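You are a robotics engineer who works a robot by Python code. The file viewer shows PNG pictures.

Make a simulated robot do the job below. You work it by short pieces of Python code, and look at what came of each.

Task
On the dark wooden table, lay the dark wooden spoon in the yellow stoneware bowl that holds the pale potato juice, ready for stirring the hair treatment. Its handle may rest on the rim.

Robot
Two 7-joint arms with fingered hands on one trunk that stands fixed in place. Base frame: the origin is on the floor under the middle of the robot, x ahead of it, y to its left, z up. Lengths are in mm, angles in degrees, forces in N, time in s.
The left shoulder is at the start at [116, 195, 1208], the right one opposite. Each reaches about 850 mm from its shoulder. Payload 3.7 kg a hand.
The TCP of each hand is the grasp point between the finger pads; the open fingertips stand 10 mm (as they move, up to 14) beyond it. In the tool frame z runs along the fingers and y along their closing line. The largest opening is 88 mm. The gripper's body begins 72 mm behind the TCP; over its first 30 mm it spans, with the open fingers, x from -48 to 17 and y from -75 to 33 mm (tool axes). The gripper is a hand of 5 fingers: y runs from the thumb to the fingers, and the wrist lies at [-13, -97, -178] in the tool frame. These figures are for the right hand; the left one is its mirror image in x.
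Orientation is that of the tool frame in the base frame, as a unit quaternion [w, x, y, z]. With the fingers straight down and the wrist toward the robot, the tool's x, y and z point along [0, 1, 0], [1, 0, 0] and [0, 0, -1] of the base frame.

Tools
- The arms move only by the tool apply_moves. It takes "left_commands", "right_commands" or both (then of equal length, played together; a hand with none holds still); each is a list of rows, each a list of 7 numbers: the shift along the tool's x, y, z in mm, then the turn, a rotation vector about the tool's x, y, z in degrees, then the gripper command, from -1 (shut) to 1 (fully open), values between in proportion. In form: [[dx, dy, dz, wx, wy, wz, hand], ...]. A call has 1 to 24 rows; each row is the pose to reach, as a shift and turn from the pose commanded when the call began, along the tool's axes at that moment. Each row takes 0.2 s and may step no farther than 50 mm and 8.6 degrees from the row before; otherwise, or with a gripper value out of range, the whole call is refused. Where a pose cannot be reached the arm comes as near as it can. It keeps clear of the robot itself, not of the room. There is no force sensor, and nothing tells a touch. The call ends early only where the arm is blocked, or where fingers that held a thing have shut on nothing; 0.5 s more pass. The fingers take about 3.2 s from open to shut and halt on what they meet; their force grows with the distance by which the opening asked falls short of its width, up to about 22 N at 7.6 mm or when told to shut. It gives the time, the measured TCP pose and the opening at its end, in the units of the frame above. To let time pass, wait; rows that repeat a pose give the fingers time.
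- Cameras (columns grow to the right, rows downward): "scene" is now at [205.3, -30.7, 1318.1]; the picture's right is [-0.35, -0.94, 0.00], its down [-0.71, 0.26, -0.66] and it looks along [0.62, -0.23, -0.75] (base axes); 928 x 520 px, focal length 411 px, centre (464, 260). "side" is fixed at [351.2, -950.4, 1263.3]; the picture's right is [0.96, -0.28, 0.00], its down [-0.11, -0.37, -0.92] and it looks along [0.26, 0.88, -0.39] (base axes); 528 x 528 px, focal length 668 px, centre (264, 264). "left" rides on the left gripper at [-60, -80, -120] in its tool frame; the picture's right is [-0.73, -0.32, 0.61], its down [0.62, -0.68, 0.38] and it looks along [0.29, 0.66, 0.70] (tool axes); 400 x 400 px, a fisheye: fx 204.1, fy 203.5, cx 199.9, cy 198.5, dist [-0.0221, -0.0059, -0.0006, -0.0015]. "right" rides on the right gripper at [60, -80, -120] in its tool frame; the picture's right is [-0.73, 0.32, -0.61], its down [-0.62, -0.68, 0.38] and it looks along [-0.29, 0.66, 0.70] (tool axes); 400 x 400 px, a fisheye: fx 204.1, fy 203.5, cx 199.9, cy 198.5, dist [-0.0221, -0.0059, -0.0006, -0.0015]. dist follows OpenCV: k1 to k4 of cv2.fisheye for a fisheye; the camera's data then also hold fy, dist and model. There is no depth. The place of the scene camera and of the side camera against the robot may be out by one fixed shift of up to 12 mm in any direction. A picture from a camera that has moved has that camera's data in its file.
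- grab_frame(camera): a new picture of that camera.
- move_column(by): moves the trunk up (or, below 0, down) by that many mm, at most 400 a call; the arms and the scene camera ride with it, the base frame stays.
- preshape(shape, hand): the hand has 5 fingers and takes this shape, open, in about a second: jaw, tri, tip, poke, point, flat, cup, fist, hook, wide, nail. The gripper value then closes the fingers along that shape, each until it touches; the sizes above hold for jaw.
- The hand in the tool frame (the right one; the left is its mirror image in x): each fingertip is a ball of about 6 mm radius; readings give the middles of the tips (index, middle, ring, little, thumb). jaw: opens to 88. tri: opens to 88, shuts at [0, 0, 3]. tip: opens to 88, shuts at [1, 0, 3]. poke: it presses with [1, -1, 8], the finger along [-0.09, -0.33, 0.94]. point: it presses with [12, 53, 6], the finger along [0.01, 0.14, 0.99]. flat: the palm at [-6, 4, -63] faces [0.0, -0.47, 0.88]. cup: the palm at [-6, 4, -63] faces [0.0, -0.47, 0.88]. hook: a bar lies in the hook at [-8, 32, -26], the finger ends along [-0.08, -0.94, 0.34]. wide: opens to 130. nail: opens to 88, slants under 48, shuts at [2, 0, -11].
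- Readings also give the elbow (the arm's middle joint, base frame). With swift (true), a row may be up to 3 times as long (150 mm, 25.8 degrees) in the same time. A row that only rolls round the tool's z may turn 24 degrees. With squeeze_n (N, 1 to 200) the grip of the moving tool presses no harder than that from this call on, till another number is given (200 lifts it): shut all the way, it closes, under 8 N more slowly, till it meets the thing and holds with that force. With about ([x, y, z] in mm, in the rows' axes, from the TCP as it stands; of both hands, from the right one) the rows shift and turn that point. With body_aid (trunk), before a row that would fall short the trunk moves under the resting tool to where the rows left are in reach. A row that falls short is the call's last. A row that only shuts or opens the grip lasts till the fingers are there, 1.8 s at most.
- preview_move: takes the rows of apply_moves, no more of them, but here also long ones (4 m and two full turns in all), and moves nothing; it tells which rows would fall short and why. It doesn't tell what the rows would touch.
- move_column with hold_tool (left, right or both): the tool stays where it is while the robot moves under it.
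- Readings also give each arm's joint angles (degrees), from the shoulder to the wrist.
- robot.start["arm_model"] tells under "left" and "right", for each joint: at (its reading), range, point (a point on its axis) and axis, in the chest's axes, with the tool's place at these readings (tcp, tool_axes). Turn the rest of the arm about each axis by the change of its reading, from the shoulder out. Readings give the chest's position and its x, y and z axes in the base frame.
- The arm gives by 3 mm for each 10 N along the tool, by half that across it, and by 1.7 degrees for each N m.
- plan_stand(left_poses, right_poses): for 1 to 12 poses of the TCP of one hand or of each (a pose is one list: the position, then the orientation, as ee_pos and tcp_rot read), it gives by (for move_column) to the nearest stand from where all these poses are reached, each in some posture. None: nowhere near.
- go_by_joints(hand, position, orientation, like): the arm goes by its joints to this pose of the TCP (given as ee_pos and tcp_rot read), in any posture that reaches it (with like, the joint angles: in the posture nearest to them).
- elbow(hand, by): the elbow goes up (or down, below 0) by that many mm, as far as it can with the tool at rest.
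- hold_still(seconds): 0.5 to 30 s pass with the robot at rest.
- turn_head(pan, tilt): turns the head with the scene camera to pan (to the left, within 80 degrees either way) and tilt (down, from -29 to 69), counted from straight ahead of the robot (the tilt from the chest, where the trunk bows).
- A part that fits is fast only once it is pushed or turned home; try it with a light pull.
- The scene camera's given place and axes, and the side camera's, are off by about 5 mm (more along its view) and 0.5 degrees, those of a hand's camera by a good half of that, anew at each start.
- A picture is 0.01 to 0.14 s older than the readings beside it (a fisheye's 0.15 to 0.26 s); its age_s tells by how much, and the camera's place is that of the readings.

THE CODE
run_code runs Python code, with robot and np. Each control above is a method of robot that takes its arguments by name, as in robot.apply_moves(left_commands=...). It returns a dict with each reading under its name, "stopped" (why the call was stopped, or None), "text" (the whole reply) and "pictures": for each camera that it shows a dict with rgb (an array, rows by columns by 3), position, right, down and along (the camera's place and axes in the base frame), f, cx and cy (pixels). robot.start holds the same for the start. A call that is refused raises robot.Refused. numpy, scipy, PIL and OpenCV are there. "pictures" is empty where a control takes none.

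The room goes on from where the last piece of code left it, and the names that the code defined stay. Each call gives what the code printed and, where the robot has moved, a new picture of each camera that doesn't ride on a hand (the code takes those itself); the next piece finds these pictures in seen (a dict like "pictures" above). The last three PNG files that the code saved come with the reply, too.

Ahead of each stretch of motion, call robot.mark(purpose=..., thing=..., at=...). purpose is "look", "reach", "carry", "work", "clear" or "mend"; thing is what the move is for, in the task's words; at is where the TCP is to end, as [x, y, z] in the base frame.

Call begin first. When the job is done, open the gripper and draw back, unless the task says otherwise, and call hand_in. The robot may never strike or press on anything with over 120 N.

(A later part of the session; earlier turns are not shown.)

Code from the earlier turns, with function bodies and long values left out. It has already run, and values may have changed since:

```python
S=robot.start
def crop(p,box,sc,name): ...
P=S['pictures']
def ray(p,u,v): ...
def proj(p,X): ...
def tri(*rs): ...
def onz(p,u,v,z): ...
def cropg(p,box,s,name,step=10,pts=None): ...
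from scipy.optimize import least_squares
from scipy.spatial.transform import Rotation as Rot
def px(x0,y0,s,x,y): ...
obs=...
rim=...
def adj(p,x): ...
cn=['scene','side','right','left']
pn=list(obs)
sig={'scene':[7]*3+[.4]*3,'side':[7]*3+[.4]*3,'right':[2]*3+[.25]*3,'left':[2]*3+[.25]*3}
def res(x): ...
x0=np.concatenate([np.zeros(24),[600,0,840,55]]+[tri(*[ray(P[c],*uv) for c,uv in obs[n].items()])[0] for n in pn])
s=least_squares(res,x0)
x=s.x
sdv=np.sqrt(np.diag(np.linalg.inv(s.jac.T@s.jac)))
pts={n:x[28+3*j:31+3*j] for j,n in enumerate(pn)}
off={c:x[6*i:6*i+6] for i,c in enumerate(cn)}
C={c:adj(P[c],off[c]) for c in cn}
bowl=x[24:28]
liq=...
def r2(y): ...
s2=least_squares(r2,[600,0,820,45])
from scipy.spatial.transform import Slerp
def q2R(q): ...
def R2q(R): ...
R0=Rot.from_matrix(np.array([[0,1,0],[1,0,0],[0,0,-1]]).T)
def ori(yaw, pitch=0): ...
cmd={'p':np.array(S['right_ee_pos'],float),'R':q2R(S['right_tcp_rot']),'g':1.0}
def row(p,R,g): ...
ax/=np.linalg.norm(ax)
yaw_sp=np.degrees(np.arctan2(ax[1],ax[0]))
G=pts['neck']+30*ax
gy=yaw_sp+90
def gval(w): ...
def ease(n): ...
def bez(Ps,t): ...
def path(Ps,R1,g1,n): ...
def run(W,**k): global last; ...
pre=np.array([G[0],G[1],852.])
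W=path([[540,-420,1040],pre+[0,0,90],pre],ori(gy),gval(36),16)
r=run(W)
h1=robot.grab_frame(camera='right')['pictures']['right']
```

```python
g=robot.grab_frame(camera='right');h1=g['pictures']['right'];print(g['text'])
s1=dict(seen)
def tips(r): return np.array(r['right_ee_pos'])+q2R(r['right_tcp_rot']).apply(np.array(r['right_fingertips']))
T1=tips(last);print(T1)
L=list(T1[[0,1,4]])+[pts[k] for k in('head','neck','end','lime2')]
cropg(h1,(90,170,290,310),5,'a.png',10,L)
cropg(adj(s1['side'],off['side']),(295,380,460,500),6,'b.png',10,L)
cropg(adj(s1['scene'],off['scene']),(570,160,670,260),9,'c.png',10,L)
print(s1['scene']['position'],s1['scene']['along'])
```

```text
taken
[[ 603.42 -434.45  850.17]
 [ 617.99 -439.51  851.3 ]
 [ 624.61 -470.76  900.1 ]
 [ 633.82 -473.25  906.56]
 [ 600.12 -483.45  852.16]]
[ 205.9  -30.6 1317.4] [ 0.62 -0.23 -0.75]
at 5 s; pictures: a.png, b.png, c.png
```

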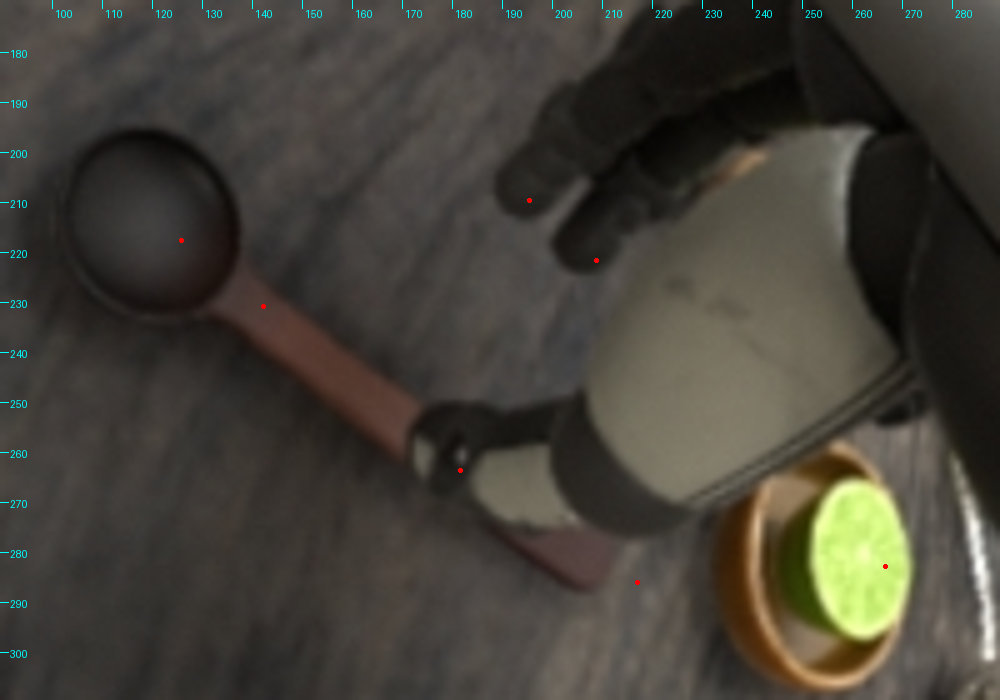

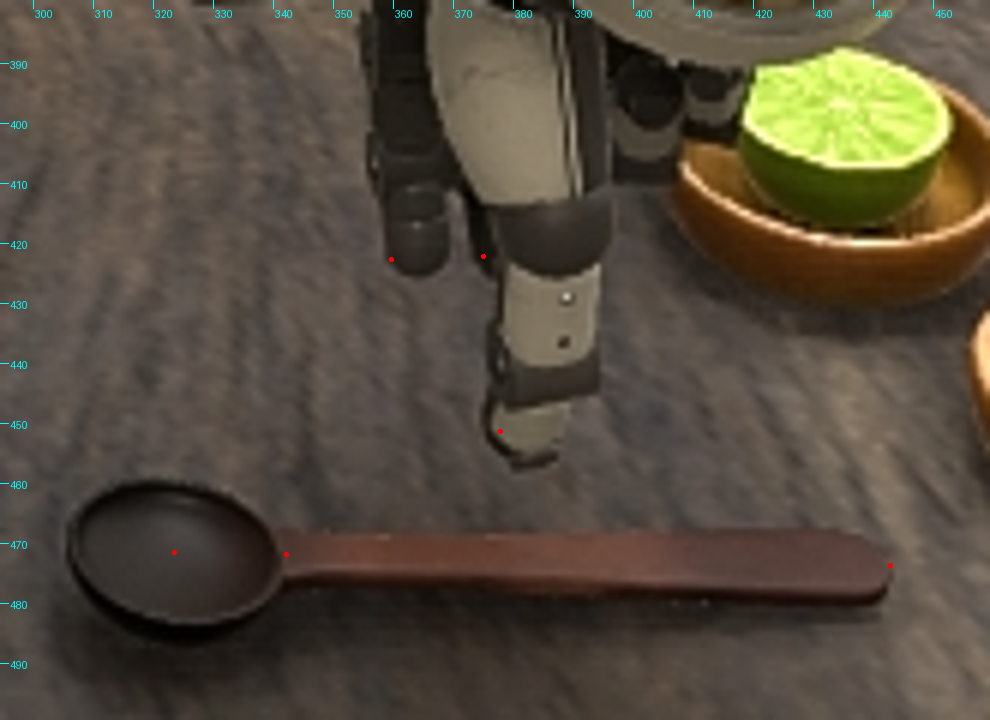

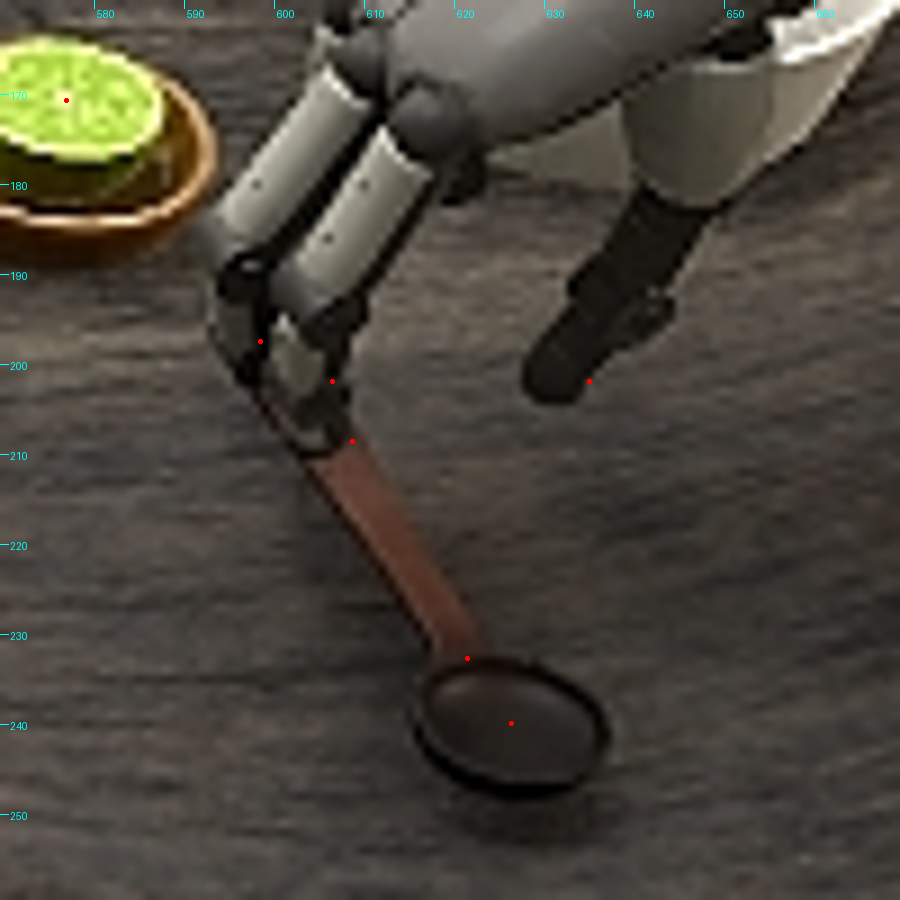

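```python
def camR(p): return np.array([p['right'],p['down'],p['along']]).T
Rs=q2R(S['right_tcp_rot']).as_matrix()
Rtc=Rs.T@camR(P['right']); ptc=Rs.T@(P['right']['position']-np.array(S['right_ee_pos']));print(ptc)
def tcp_from(h):
    R=camR(h)@np.linalg.inv(Rtc); return h['position']-R@ptc,Rot.from_matrix(R)
p1,R1=tcp_from(h1);print(p1,R2q(R1))
print(robot.preview_move(right_commands=[[0,0,0,0,0,0,cmd['g']]])['text'])
T1=p1+R1.apply(np.array(last['right_fingertips']))
T0=tips(S)
TL=np.array(S['left_ee_pos'])+q2R(S['left_tcp_rot']).apply(np.array(S['left_fingertips']))
views={'scene':(P['scene'],0),'side':(P['side'],1),'right':(P['right'],2),'left':(P['left'],3),'h1':(h1,2),'scene1':(s1['scene'],0)}
obs['head']['h1']=px(90,170,5,150,224)
obs['neck']['h1']=px(90,170,5,226,285)
obs['lime2']['h1']=px(90,170,5,861,558)
obs['head']['scene1']=px(570,160,9,511,724)
obs['lime2']['scene1']=px(570,160,9,66,100)
obs['vase']['h1']=px(0,0,2,542,247)
obs['dish']['h1']=px(0,0,2,473,254)
known=[('h1',T1[0],px(90,170,5,524,188)),('h1',T1[1],px(90,170,5,585,245)),
 ('side',T1[0],px(295,380,6,416,245)),('side',T1[4],px(295,380,6,527,428)),
 ('scene1',T1[4],px(570,160,9,555,372)),('scene1',T1[0],px(570,160,9,322,424))]
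def adjc(p,x):
    q=dict(p);Rc=camR(p);R=Rc@Rot.from_rotvec(np.radians(x[3:])).as_matrix()
    q['position']=p['position']+Rc@x[:3]
    q['right'],q['down'],q['along']=R.T
    return q
def res(x):
    C={c:adjc(p,x[6*i:6*i+6]) for c,(p,i) in views.items()}
    r=[x[6*i:6*i+6]/sig[c] for i,c in enumerate(cn)]
    for j,n in enumerate(pn):
        X=x[28+3*j:31+3*j]
        for c,uv in obs[n].items(): r.append((proj(C[c],X)-uv)/.6)
    cx,cy,cz,rr=x[24:28]
    for c,l in rim.items():
        for uv in l:
            o,d=ray(C[c],*uv);X=o+d*(cz-o[2])/d[2]
            r.append([(np.hypot(X[0]-cx,X[1]-cy)-rr)/1.8])
    for c,X,uv in known: r.append((proj(C[c],X)-uv)/1.0)
    return np.concatenate(r)
x0=x.copy();x0[:24]=0
s=least_squares(res,x0);x=s.x
sdv=np.sqrt(np.diag(np.linalg.inv(s.jac.T@s.jac)))
print(s.cost,len(s.fun),s.fun[-12:])
for i,c in enumerate(cn):print(c,x[6*i:6*i+6])
print('rim',x[24:28],sdv[24:28])
pts={n:x[28+3*j:31+3*j] for j,n in enumerate(pn)}
for j,n in enumerate(pn):print(n,pts[n],sdv[28+3*j:31+3*j])
off={c:x[6*i:6*i+6] for i,c in enumerate(cn)}
bowl=x[24:28]
C={c:adjc(p,x[6*i:6*i+6]) for c,(p,i) in views.items()}
s2=least_squares(r2,[600,0,820,45]);print('liquid',s2.x)
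print(tri(ray(C['scene'],*px(500,130,4,32,164)),ray(C['right'],*px(160,160,9,265,48)),ray(C['side'],*px(295,240,4,775,595))))
# handle edges
zz=pts['neck'][2]-2.6
for a in [(320,325),(295,375),(400,387),(375,437)]: print(onz(C['h1'],*px(90,170,5,*a),zz))
```

```text
[  60.2  -79.3 -120.5]
[ 606.07 -460.04  853.33] [np.float64(-0.0014714369230204548), np.float64(0.10609128676499628), np.float64(0.9943538656483899), np.float64(0.0016922222173406626)]
every row is in reach
right fingertips at the last pose, as now bent (base frame): [[605.0, -435.0, 849.0], [619.0, -440.0, 850.0], [626.0, -471.0, 899.0], [635.0, -474.0, 905.0], [601.0, -484.0, 851.0]]
17.439857519205876 158 [-0.75 -0.22  0.08  0.25  0.13  0.63 -0.06 -1.16  0.33 -0.19  0.    0.57]
scene [ 2.13  5.52  2.69 -0.3   0.09  0.44]
side [-6.13  0.76  1.03 -0.06  0.26  0.24]
right [ 1.48  2.46 -2.83 -0.09  0.13 -0.19]
left [ 2.21  1.2  -0.12 -0.17  0.3   0.11]
rim [614.34  37.99 838.    55.32] [1.38 1.64 1.65 0.34]
head [ 554.39 -453.56  812.01] [0.62 0.7  0.97]
neck [ 572.24 -457.07  810.54] [0.64 0.73 1.06]
end [ 674.03 -479.31  801.33] [0.96 0.95 1.2 ]
lime1 [ 716.41 -384.7   823.42] [1.01 0.99 1.14]
lime2 [ 736.34 -464.64  823.53] [1.1  0.86 1.11]
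vase [ 743.43 -139.64  854.69] [1.24 1.33 1.27]
dish [ 679.08 -191.22  814.24] [1.01 1.21 1.2 ]
pot1 [738.99  41.81 815.74] [1.85 1.82 1.95]
pot2 [762.21   6.98 816.09] [1.82 1.72 1.86]
liquid [613.95  38.52 816.4   42.49]
(array([ 811.4, -354.8,  799.9]), [1.1, 0.1, 1.2])
[ 592.2 -454.9  807.9]
[ 590.3 -466.2  807.9]
[ 611.4 -459.7  807.9]
[ 608.9 -471.3  807.9]
at 5 s; pictures: scene, side
```

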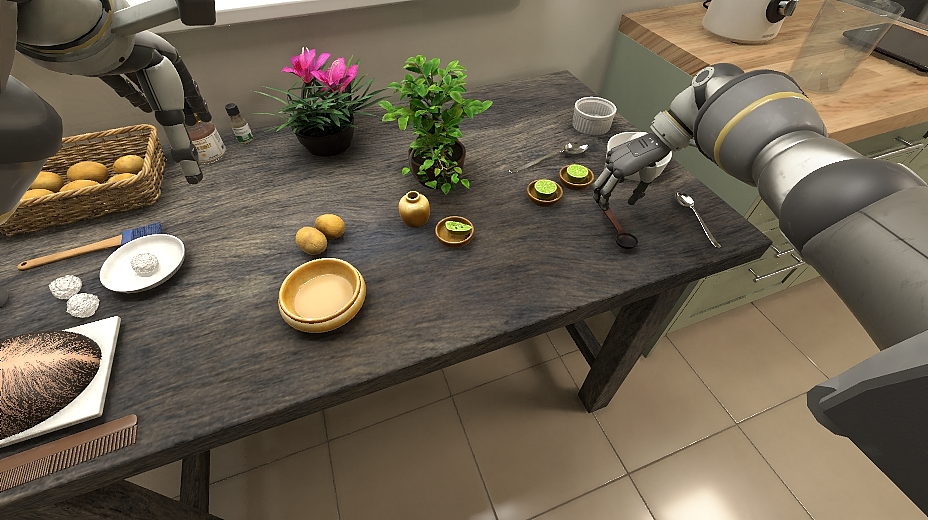

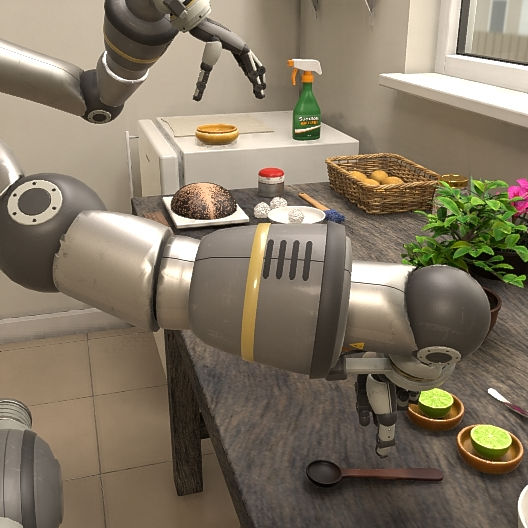

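```python
ax=pts['end']-pts['head'];ax/=np.linalg.norm(ax)
G=pts['neck']+29*ax;gy=np.degrees(np.arctan2(ax[1],ax[0]))+90;print(G,gy)
tg=np.array([G[0]+.3,G[1]-.5,807.6])
robot.mark(purpose='reach',thing='dark wooden spoon',at=tg.tolist())
r=run(path([tg+[0,0,20],tg],ori(gy),gval(28),6))
h2=robot.grab_frame(camera='right')['pictures']['right']
p2,R2=tcp_from(h2);print(p2)
T2=p2+R2.apply(np.array(last['right_fingertips']));print(T2)
L=list(T2[[0,1,4]])+[pts[k] for k in('head','neck','end','lime2')]+[G]
cropg(adjc(h2,off['right']),(90,130,290,290),5,'a.png',10,L)
sd2=robot.grab_frame(camera='side')['pictures']['side'];sc2=robot.grab_frame(camera='scene')['pictures']['scene']
cropg(adjc(sd2,off['side']),(295,400,460,520),6,'b.png',10,L)
cropg(adjc(sc2,off['scene']),(570,160,670,260),9,'c.png',10,L)
```

```text
[ 600.49 -463.15  808.02] 77.85659865796362
stopped None cmd [ 600.79 -463.65  807.6 ]
t: 6.3
right_ee_pos: [601.5, -462.4, 810.0]
right_tcp_rot: [-0.001, 0.106, 0.994, 0.001]
right_width: 26.0
right_shape: tri
right_fingertips: [[8.4, 19.3, 3.7], [-6.7, 19.6, 3.3], [-21.0, -6.2, -45.9], [-30.3, -7.2, -52.0], [-0.5, -18.6, 3.0]]
right_joint angles: [67.4, 40.6, -31.0, 21.5, 85.2, -89.1, -110.6]
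right_elbow: [344.2, -398.5, 1076.8]
right joints allow a turn about the tool's z of: [230.0, 0.0]
trunk travel left (down, up): [-228.0, 188.0]
chest position: [97.0, -0.5, 1212.3]
chest axes: [[0.9747, 0.0, -0.2233], [0.0, 1.0, -0.0002], [0.2233, 0.0002, 0.9747]]
head pan, tilt: [-20.3, 48.7]
[ 602.6  -462.44  808.08]
[[ 598.5  -441.78  804.42]
 [ 613.32 -444.71  804.79]
 [ 621.88 -473.05  853.92]
 [ 630.77 -476.02  860.  ]
 [ 599.12 -480.71  805.05]]
at 6 s; pictures: scene, side, a.png, b.png, c.png
```

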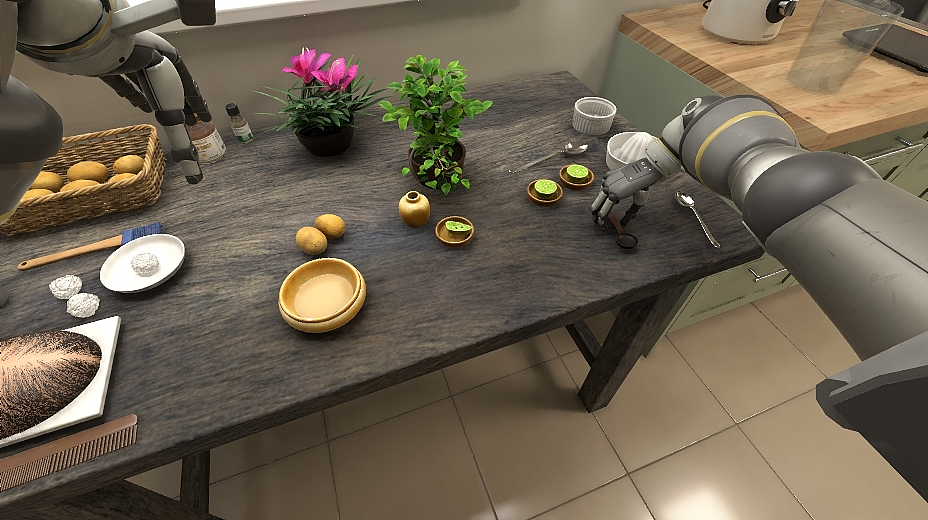

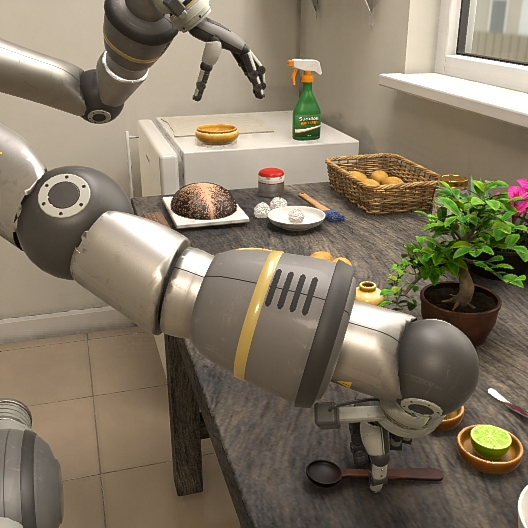

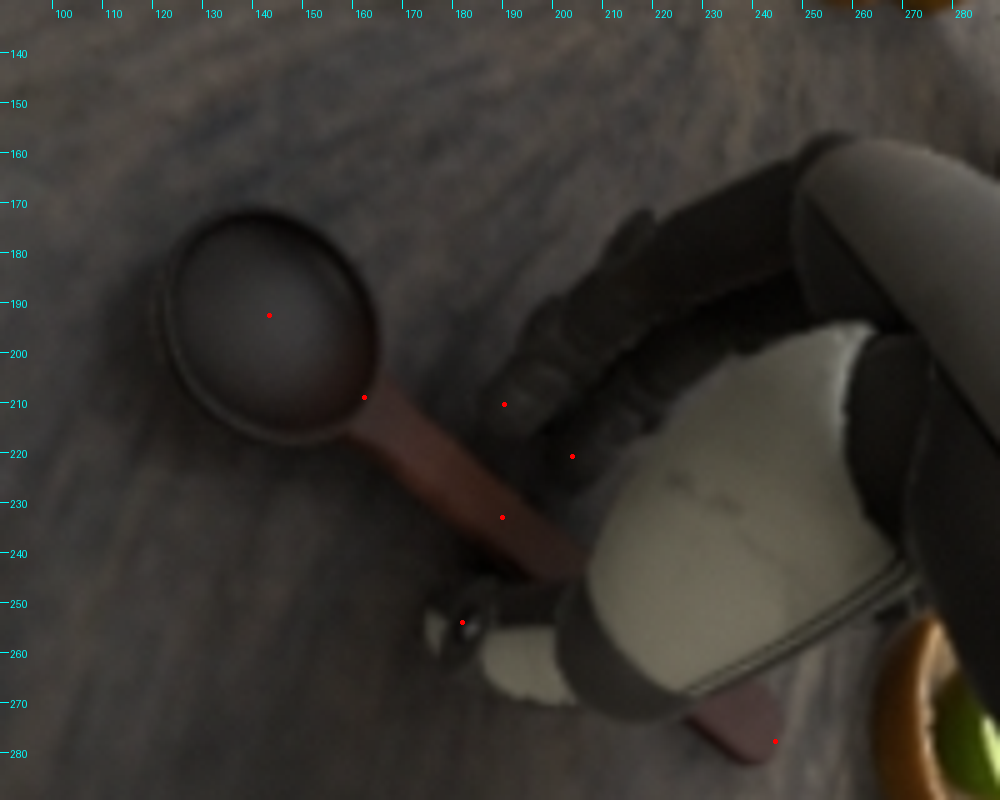

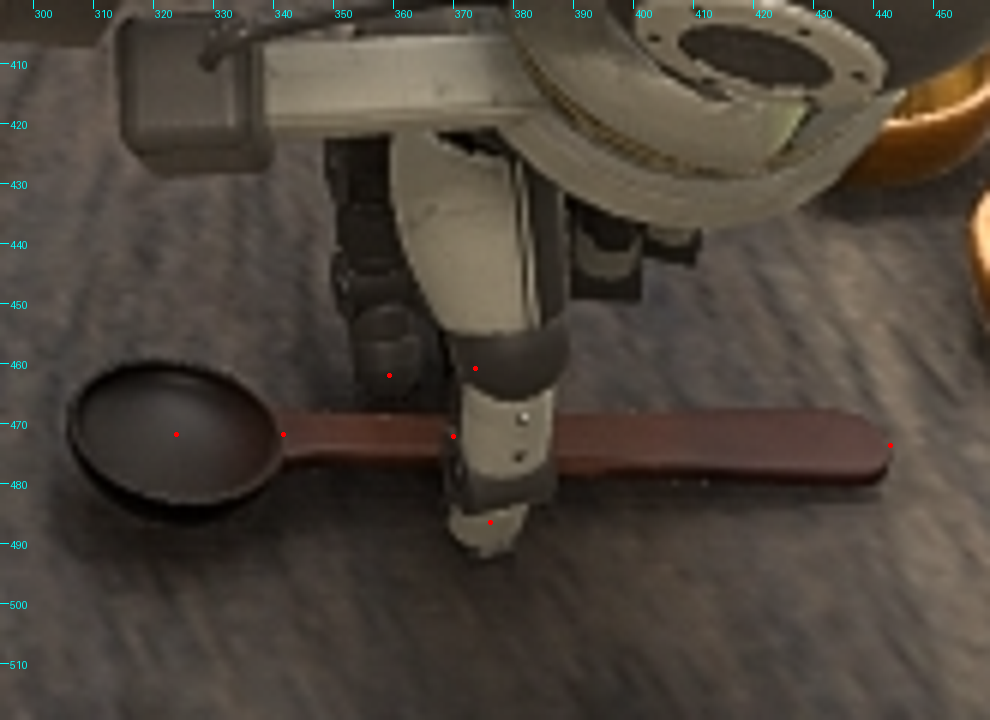

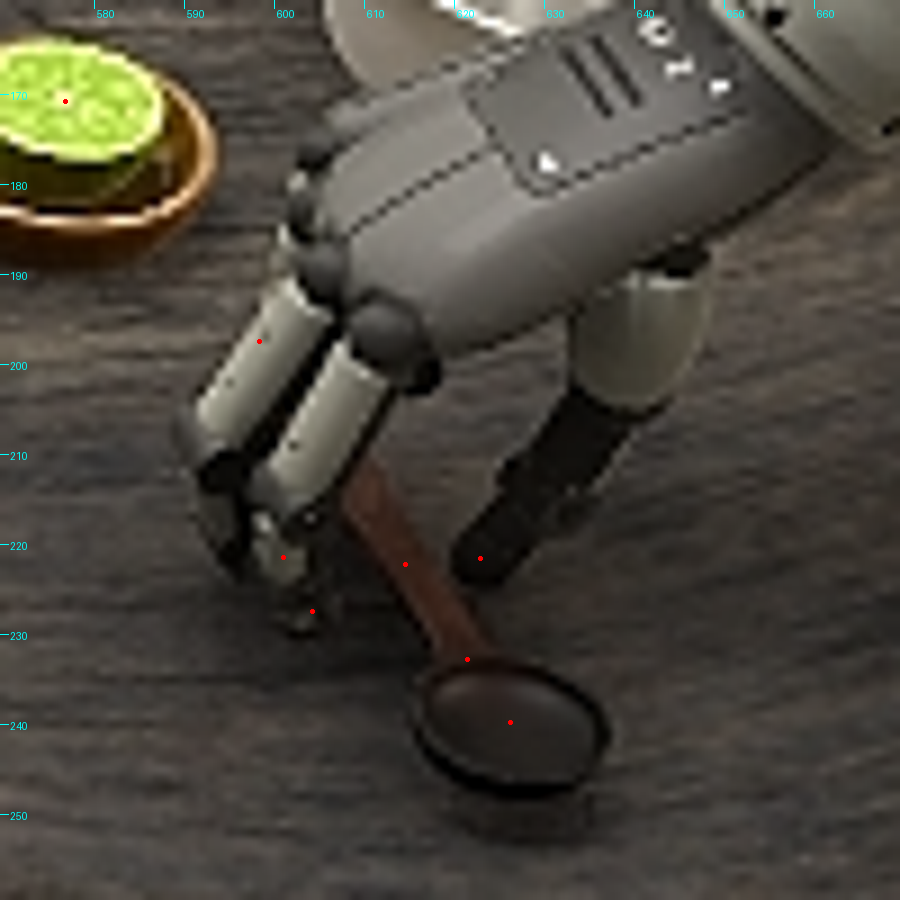

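```python
r=run([(cmd['p'],cmd['R'],-1.0)],squeeze_n=8)
def bright(p,g=.6):
    q=dict(p);q['rgb']=(255*(p['rgb']/255.)**g).astype(np.uint8);return q
def grab(c): return robot.grab_frame(camera=c)['pictures'][c]
h3=grab('right');p3,R3=tcp_from(h3);print(p3)
T3=p3+R3.apply(np.array(last['right_fingertips']));print(T3)
L=list(T3[[0,1,4]])+[pts[k] for k in('head','neck','end')]
cropg(bright(adjc(h3,off['right'])),(90,130,290,290),5,'a.png',10,L)
cropg(bright(adjc(grab('side'),off['side'])),(295,400,460,520),6,'b.png',10,L)
cropg(bright(adjc(grab('scene'),off['scene'])),(570,160,670,260),9,'c.png',10,L)
```

```text
stopped None cmd [ 600.79 -463.65  807.6 ]
t: 8.0
right_ee_pos: [600.8, -462.1, 810.2]
right_tcp_rot: [-0.001, 0.106, 0.994, 0.001]
right_width: 5.6
right_shape: tri
right_fingertips: [[7.6, 6.7, 3.3], [-6.4, 7.2, 3.6], [-21.2, -5.8, -50.1], [-29.5, -7.0, -55.0], [0.3, -10.9, 1.3]]
right_joint angles: [66.8, 41.0, -30.9, 22.5, 85.3, -89.1, -110.1]
right_elbow: [343.9, -402.8, 1073.9]
right joints allow a turn about the tool's z of: [230.0, 0.0]
trunk travel left (down, up): [-228.0, 188.0]
chest position: [97.1, -0.5, 1212.2]
chest axes: [[0.9747, -0.0001, -0.2236], [0.0, 1.0, -0.0002], [0.2236, 0.0002, 0.9747]]
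head pan, tilt: [-20.3, 48.7]
[ 601.54 -463.31  810.2 ]
[[ 595.52 -455.15  806.94]
 [ 609.31 -457.61  806.6 ]
 [ 621.14 -473.65  860.22]
 [ 629.01 -476.59  865.09]
 [ 598.95 -473.9   808.86]]
at 8 s; pictures: scene, side, a.png, b.png, c.png
```

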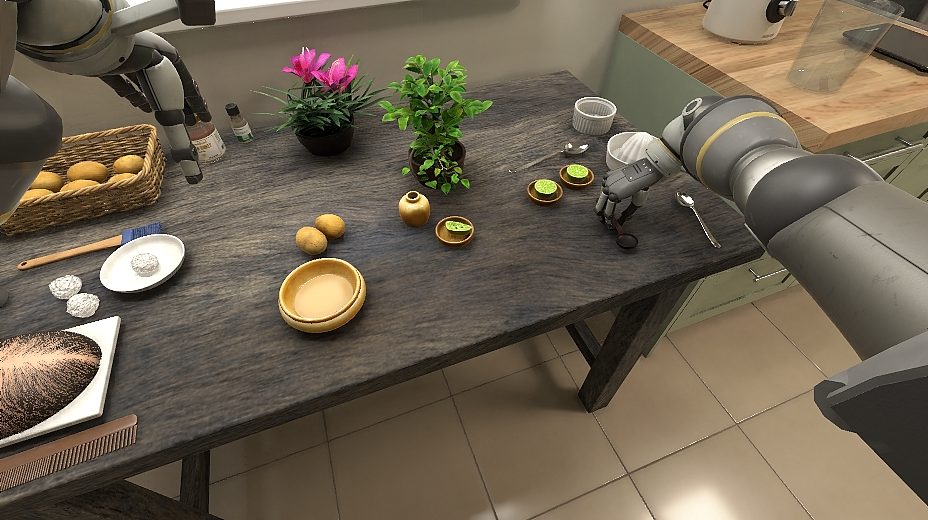

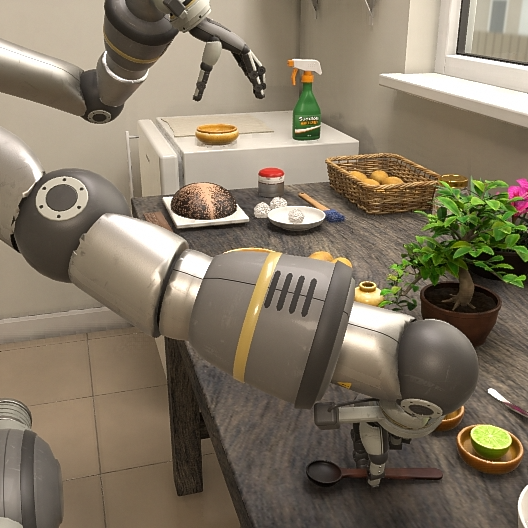

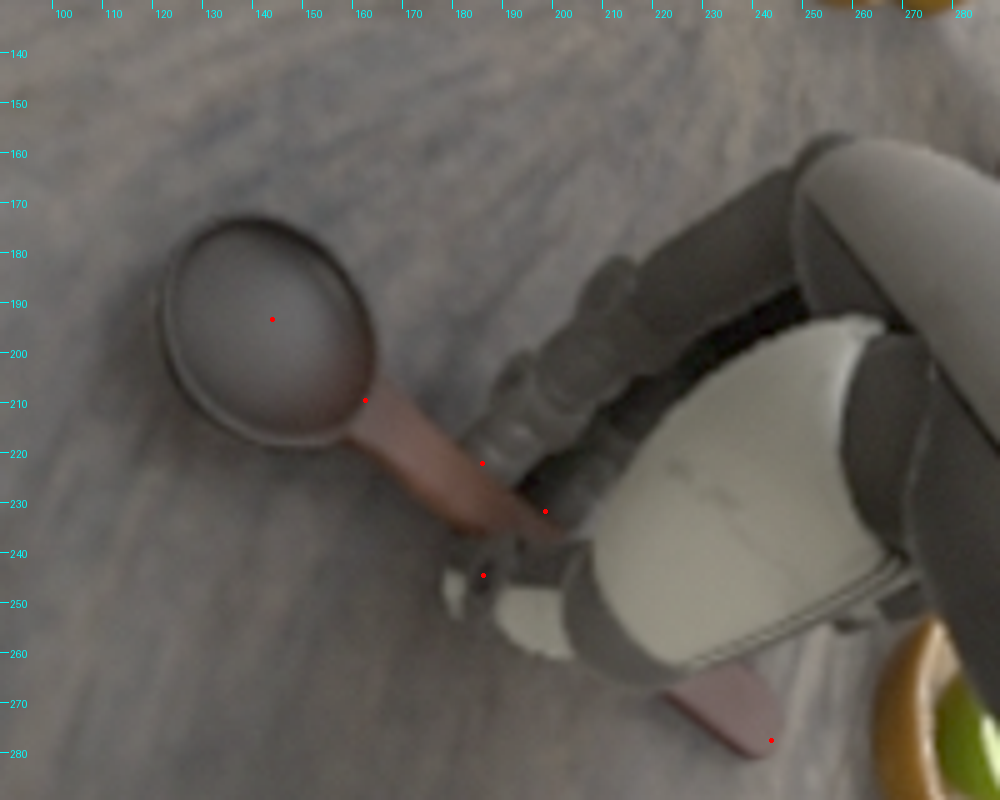

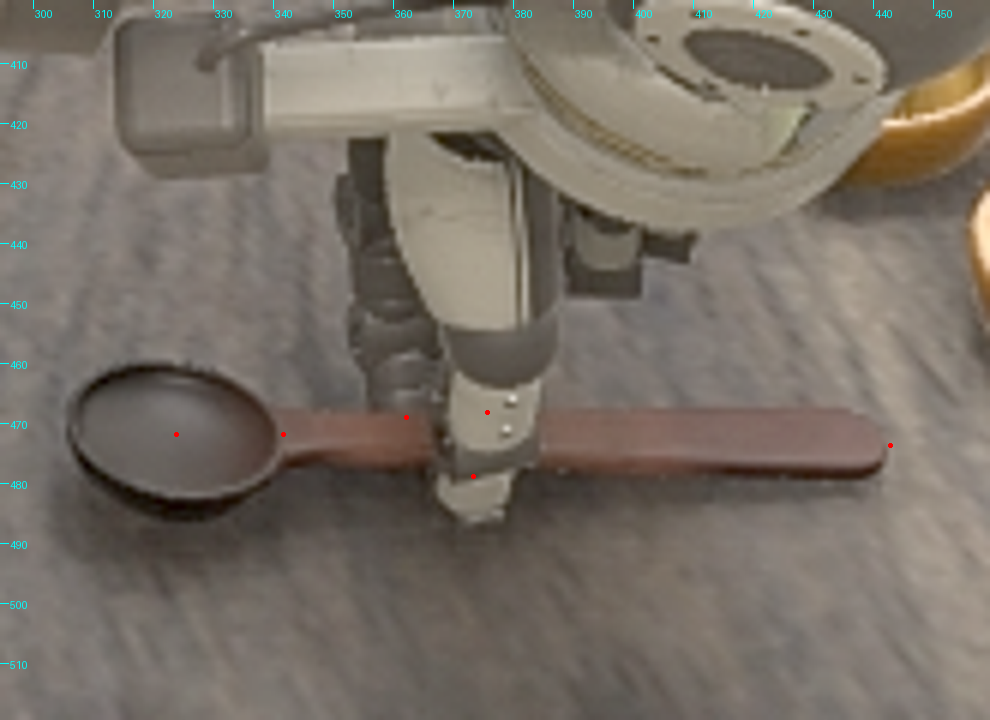

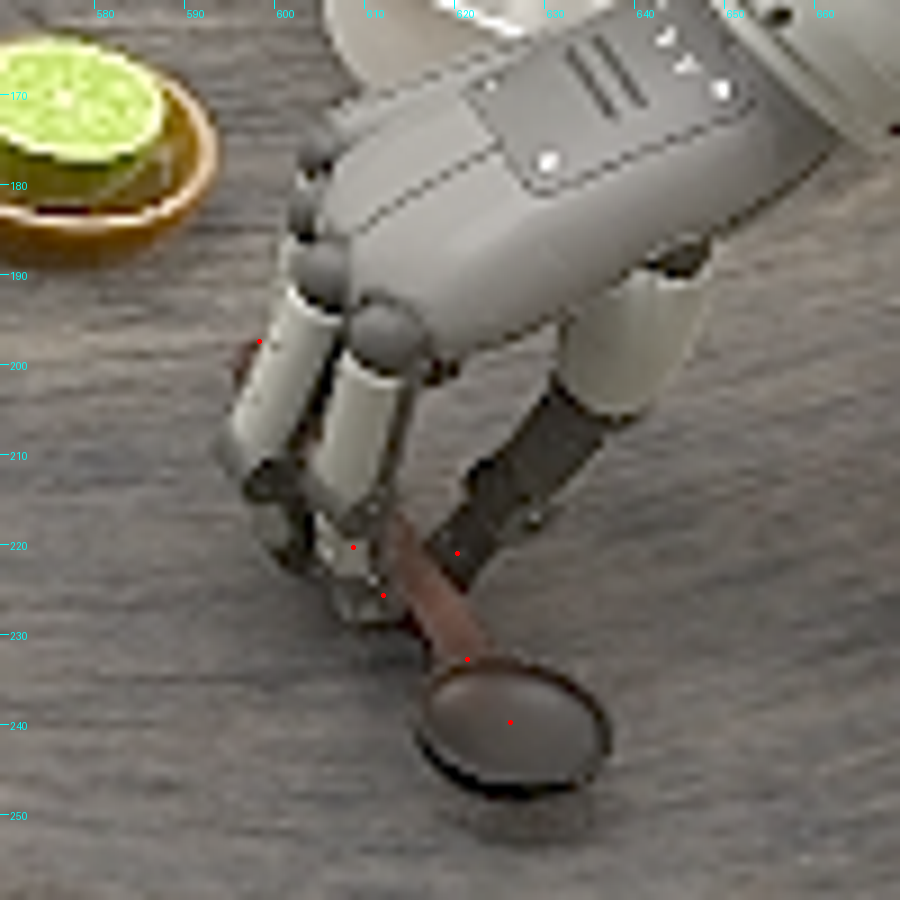

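```python
robot.mark(purpose='carry',thing='dark wooden spoon',at=[630.,18.,836.])
r=run(path([cmd['p']+[0,0,40]],cmd['R'],-1.0,6))
h4=grab('right');p4,R4=tcp_from(h4);print(p4)
T4=p4+R4.apply(np.array(last['right_fingertips']))
inh={k:R3.inv().apply(pts[k]-p3) for k in('head','neck','end')};print(inh)
L=list(T4[[0,1,4]])+[p4+R4.apply(v) for v in inh.values()]
sd4=adjc(grab('side'),off['side']);sc4=adjc(grab('scene'),off['scene']);h4a=adjc(h4,off['right'])
cropg(bright(h4a),(90,130,290,290),5,'a.png',10,L)
cropg(bright(sd4),(295,370,460,490),6,'b.png',10,L)
cropg(bright(sc4),(570,160,670,260),9,'c.png',10,L)
```

```text
stopped None cmd [ 600.79 -463.65  847.6 ]
t: 9.5
right_ee_pos: [599.7, -462.7, 849.7]
right_tcp_rot: [-0.002, 0.106, 0.994, 0.0]
right_width: 4.6
right_shape: tri
right_fingertips: [[7.6, 6.7, 3.3], [-7.3, 8.3, 3.6], [-20.3, -3.7, -54.9], [-31.0, -5.0, -59.5], [-0.9, -10.1, 2.8]]
right_joint angles: [63.3, 45.7, -28.6, 36.4, 87.0, -92.1, -101.0]
right_elbow: [321.4, -424.3, 1074.2]
right joints allow a turn about the tool's z of: [200.0, -10.0]
trunk travel left (down, up): [-228.0, 188.0]
chest position: [97.3, -0.7, 1212.2]
chest axes: [[0.9746, 0.0, -0.2238], [0.0, 1.0, 0.0], [0.2238, 0.0, 0.9746]]
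head pan, tilt: [-20.3, 48.7]
[ 601.36 -462.53  847.16]
{'head': array([48.15, -0.41, -1.68]), 'neck': array([29.96, -0.08, -0.26]), 'end': array([-74.26,  -0.37,   8.66])}
at 10 s; pictures: scene, side, a.png, b.png, c.png
```

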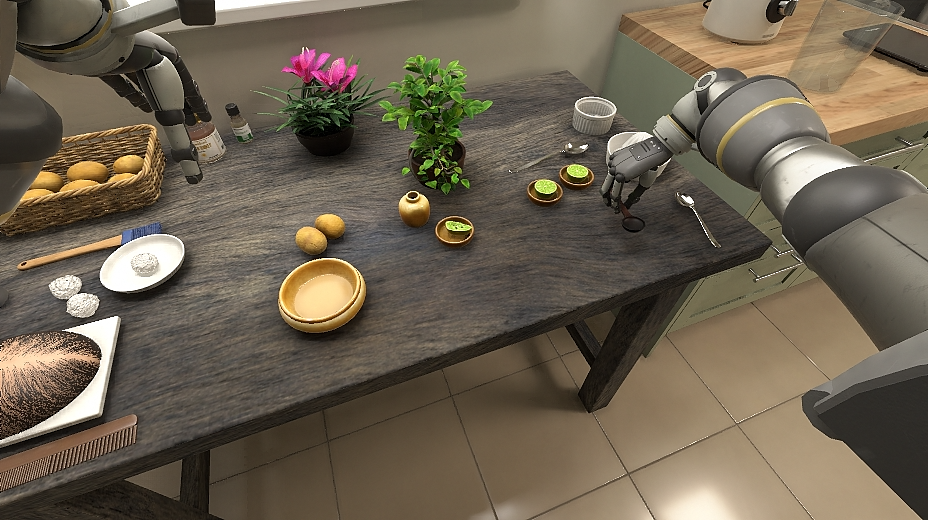

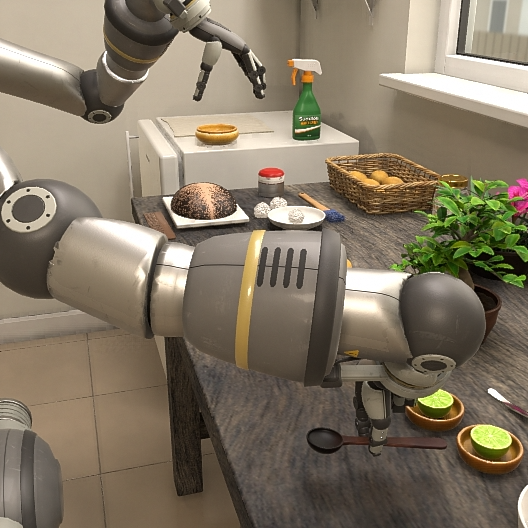

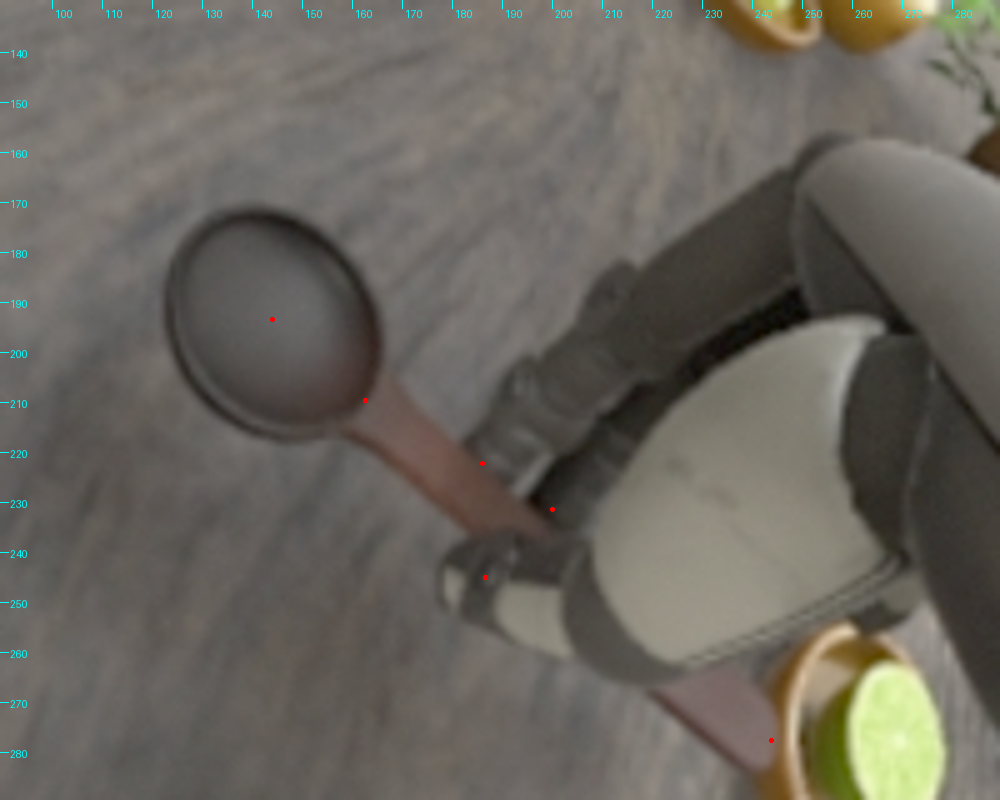

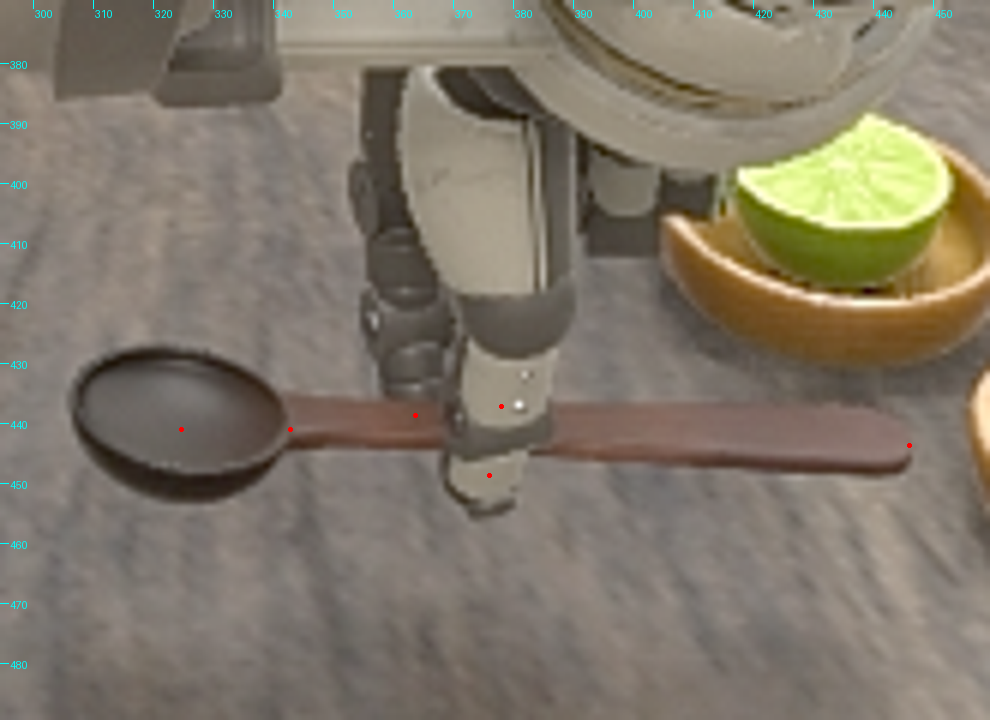

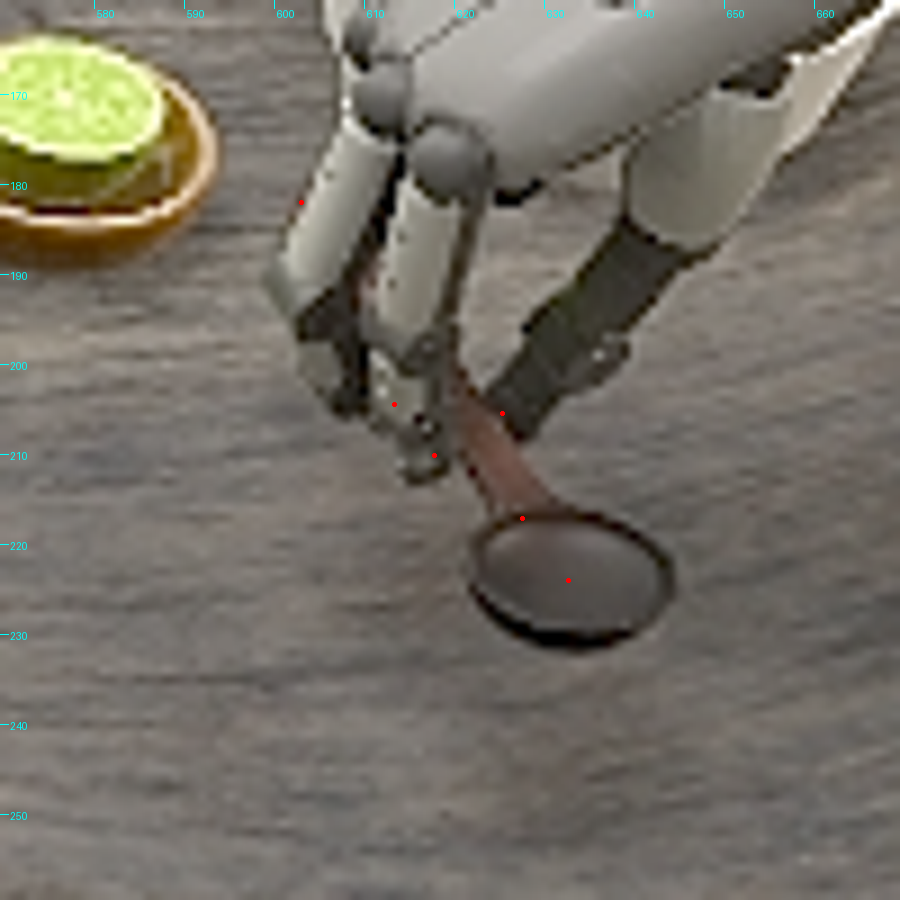

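```python
inh={'head':np.array([48.,-.4,-3.5]),'neck':np.array([30.,-.1,-2]),'end':np.array([-74.3,-.4,7.5])}
yw=55;Rf=ori(yw,25)
hd=Rot.from_euler('z',yw-90,degrees=True).apply([1,0,0])
Hf=np.r_[bowl[:2],819]-hd*14
Tf=Hf-Rf.apply(inh['head']);print(Tf)
hov=Tf+[0,0,36]
W=path([[595,-400,915],[hov[0]-15,hov[1]-10,945],hov],Rf,-1.0,22)
for p,R,_ in W[12:]:
    H=p+R.apply(inh['head']);print(p,np.hypot(*(H[:2]-bowl[:2])).round(),(H[2]-15).round())
pv=robot.preview_move(right_commands=[row(*w) for w in W]+[row(Tf,Rf,-1)])['text'];print(pv)
if pv.startswith('every'):
    robot.mark(purpose='carry',thing='dark wooden spoon',at=Tf.tolist())
    r=run(W)
def look():
    global ph,Rh,ha,sda,sca
    h=grab('right');ph,Rh=tcp_from(h);print('tcp',ph)
    T=ph+Rh.apply(np.array(last['right_fingertips']));print(T)
    a=np.radians(np.arange(0,360,20))
    L=list(T[[0,1,4]])+[ph+Rh.apply(v) for v in inh.values()]+list(np.c_[bowl[0]+bowl[3]*np.cos(a),bowl[1]+bowl[3]*np.sin(a),bowl[2]+0*a])
    sda=adjc(grab('side'),off['side']);sca=adjc(grab('scene'),off['scene']);ha=adjc(h,off['right'])
    cropg(ha,(60,100,280,300),4,'a.png',10,L)
    cropg(sda,(195,205,335,305),7,'b.png',10,L)
    cropg(sca,(260,215,400,345),7,'c.png',10,L)
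look()
```

```text
[639.95  20.55 836.11]
[ 620.35 -110.59  913.86] 133.0 889.0
[624.23 -72.22 911.29] 94.0 885.0
[627.86 -40.68 906.85] 62.0 879.0
[631.11 -16.57 900.99] 39.0 872.0
[633.88   0.32 894.33] 24.0 865.0
[636.12  10.97 887.56] 17.0 857.0
[637.83  16.81 881.37] 15.0 850.0
[639.02  19.45 876.42] 14.0 845.0
[639.72  20.36 873.22] 14.0 841.0
[639.95  20.55 872.11] 14.0 840.0
every row is in reach
right fingertips at the last pose, as now bent (base frame): [[640.0, 29.0, 831.0], [651.0, 23.0, 837.0], [634.0, 20.0, 896.0], [639.0, 15.0, 904.0], [634.0, 11.0, 835.0]]
stopped None cmd [639.95  20.55 872.11]
t: 14.2
right_ee_pos: [638.8, 21.4, 873.3]
right_tcp_rot: [0.204, 0.293, 0.932, -0.063]
right_width: 4.5
right_shape: tri
right_fingertips: [[8.4, 7.1, 3.6], [-8.1, 7.9, 3.5], [-20.3, -3.7, -54.9], [-31.6, -5.4, -60.2], [1.1, -11.5, 2.8]]
right_joint angles: [53.1, 14.4, -52.0, 93.8, 20.4, -68.7, -8.1]
right_elbow: [345.0, -255.3, 973.3]
right joints allow a turn about the tool's z of: [110.0, -100.0]
trunk travel left (down, up): [-228.0, 188.0]
chest position: [96.2, -0.5, 1212.0]
chest axes: [[0.9752, 0.0, -0.2215], [0.0, 1.0, 0.0], [0.2215, 0.0, 0.9752]]
head pan, tilt: [-20.3, 48.7]
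tcp [640.41  20.32 872.56]
[[639.46  29.66 865.79]
 [652.17  21.76 872.79]
 [634.49  19.77 930.91]
 [640.1   13.76 940.45]
 [633.98  10.79 869.53]]
at 14 s; pictures: scene, side, a.png, b.png, c.png
```

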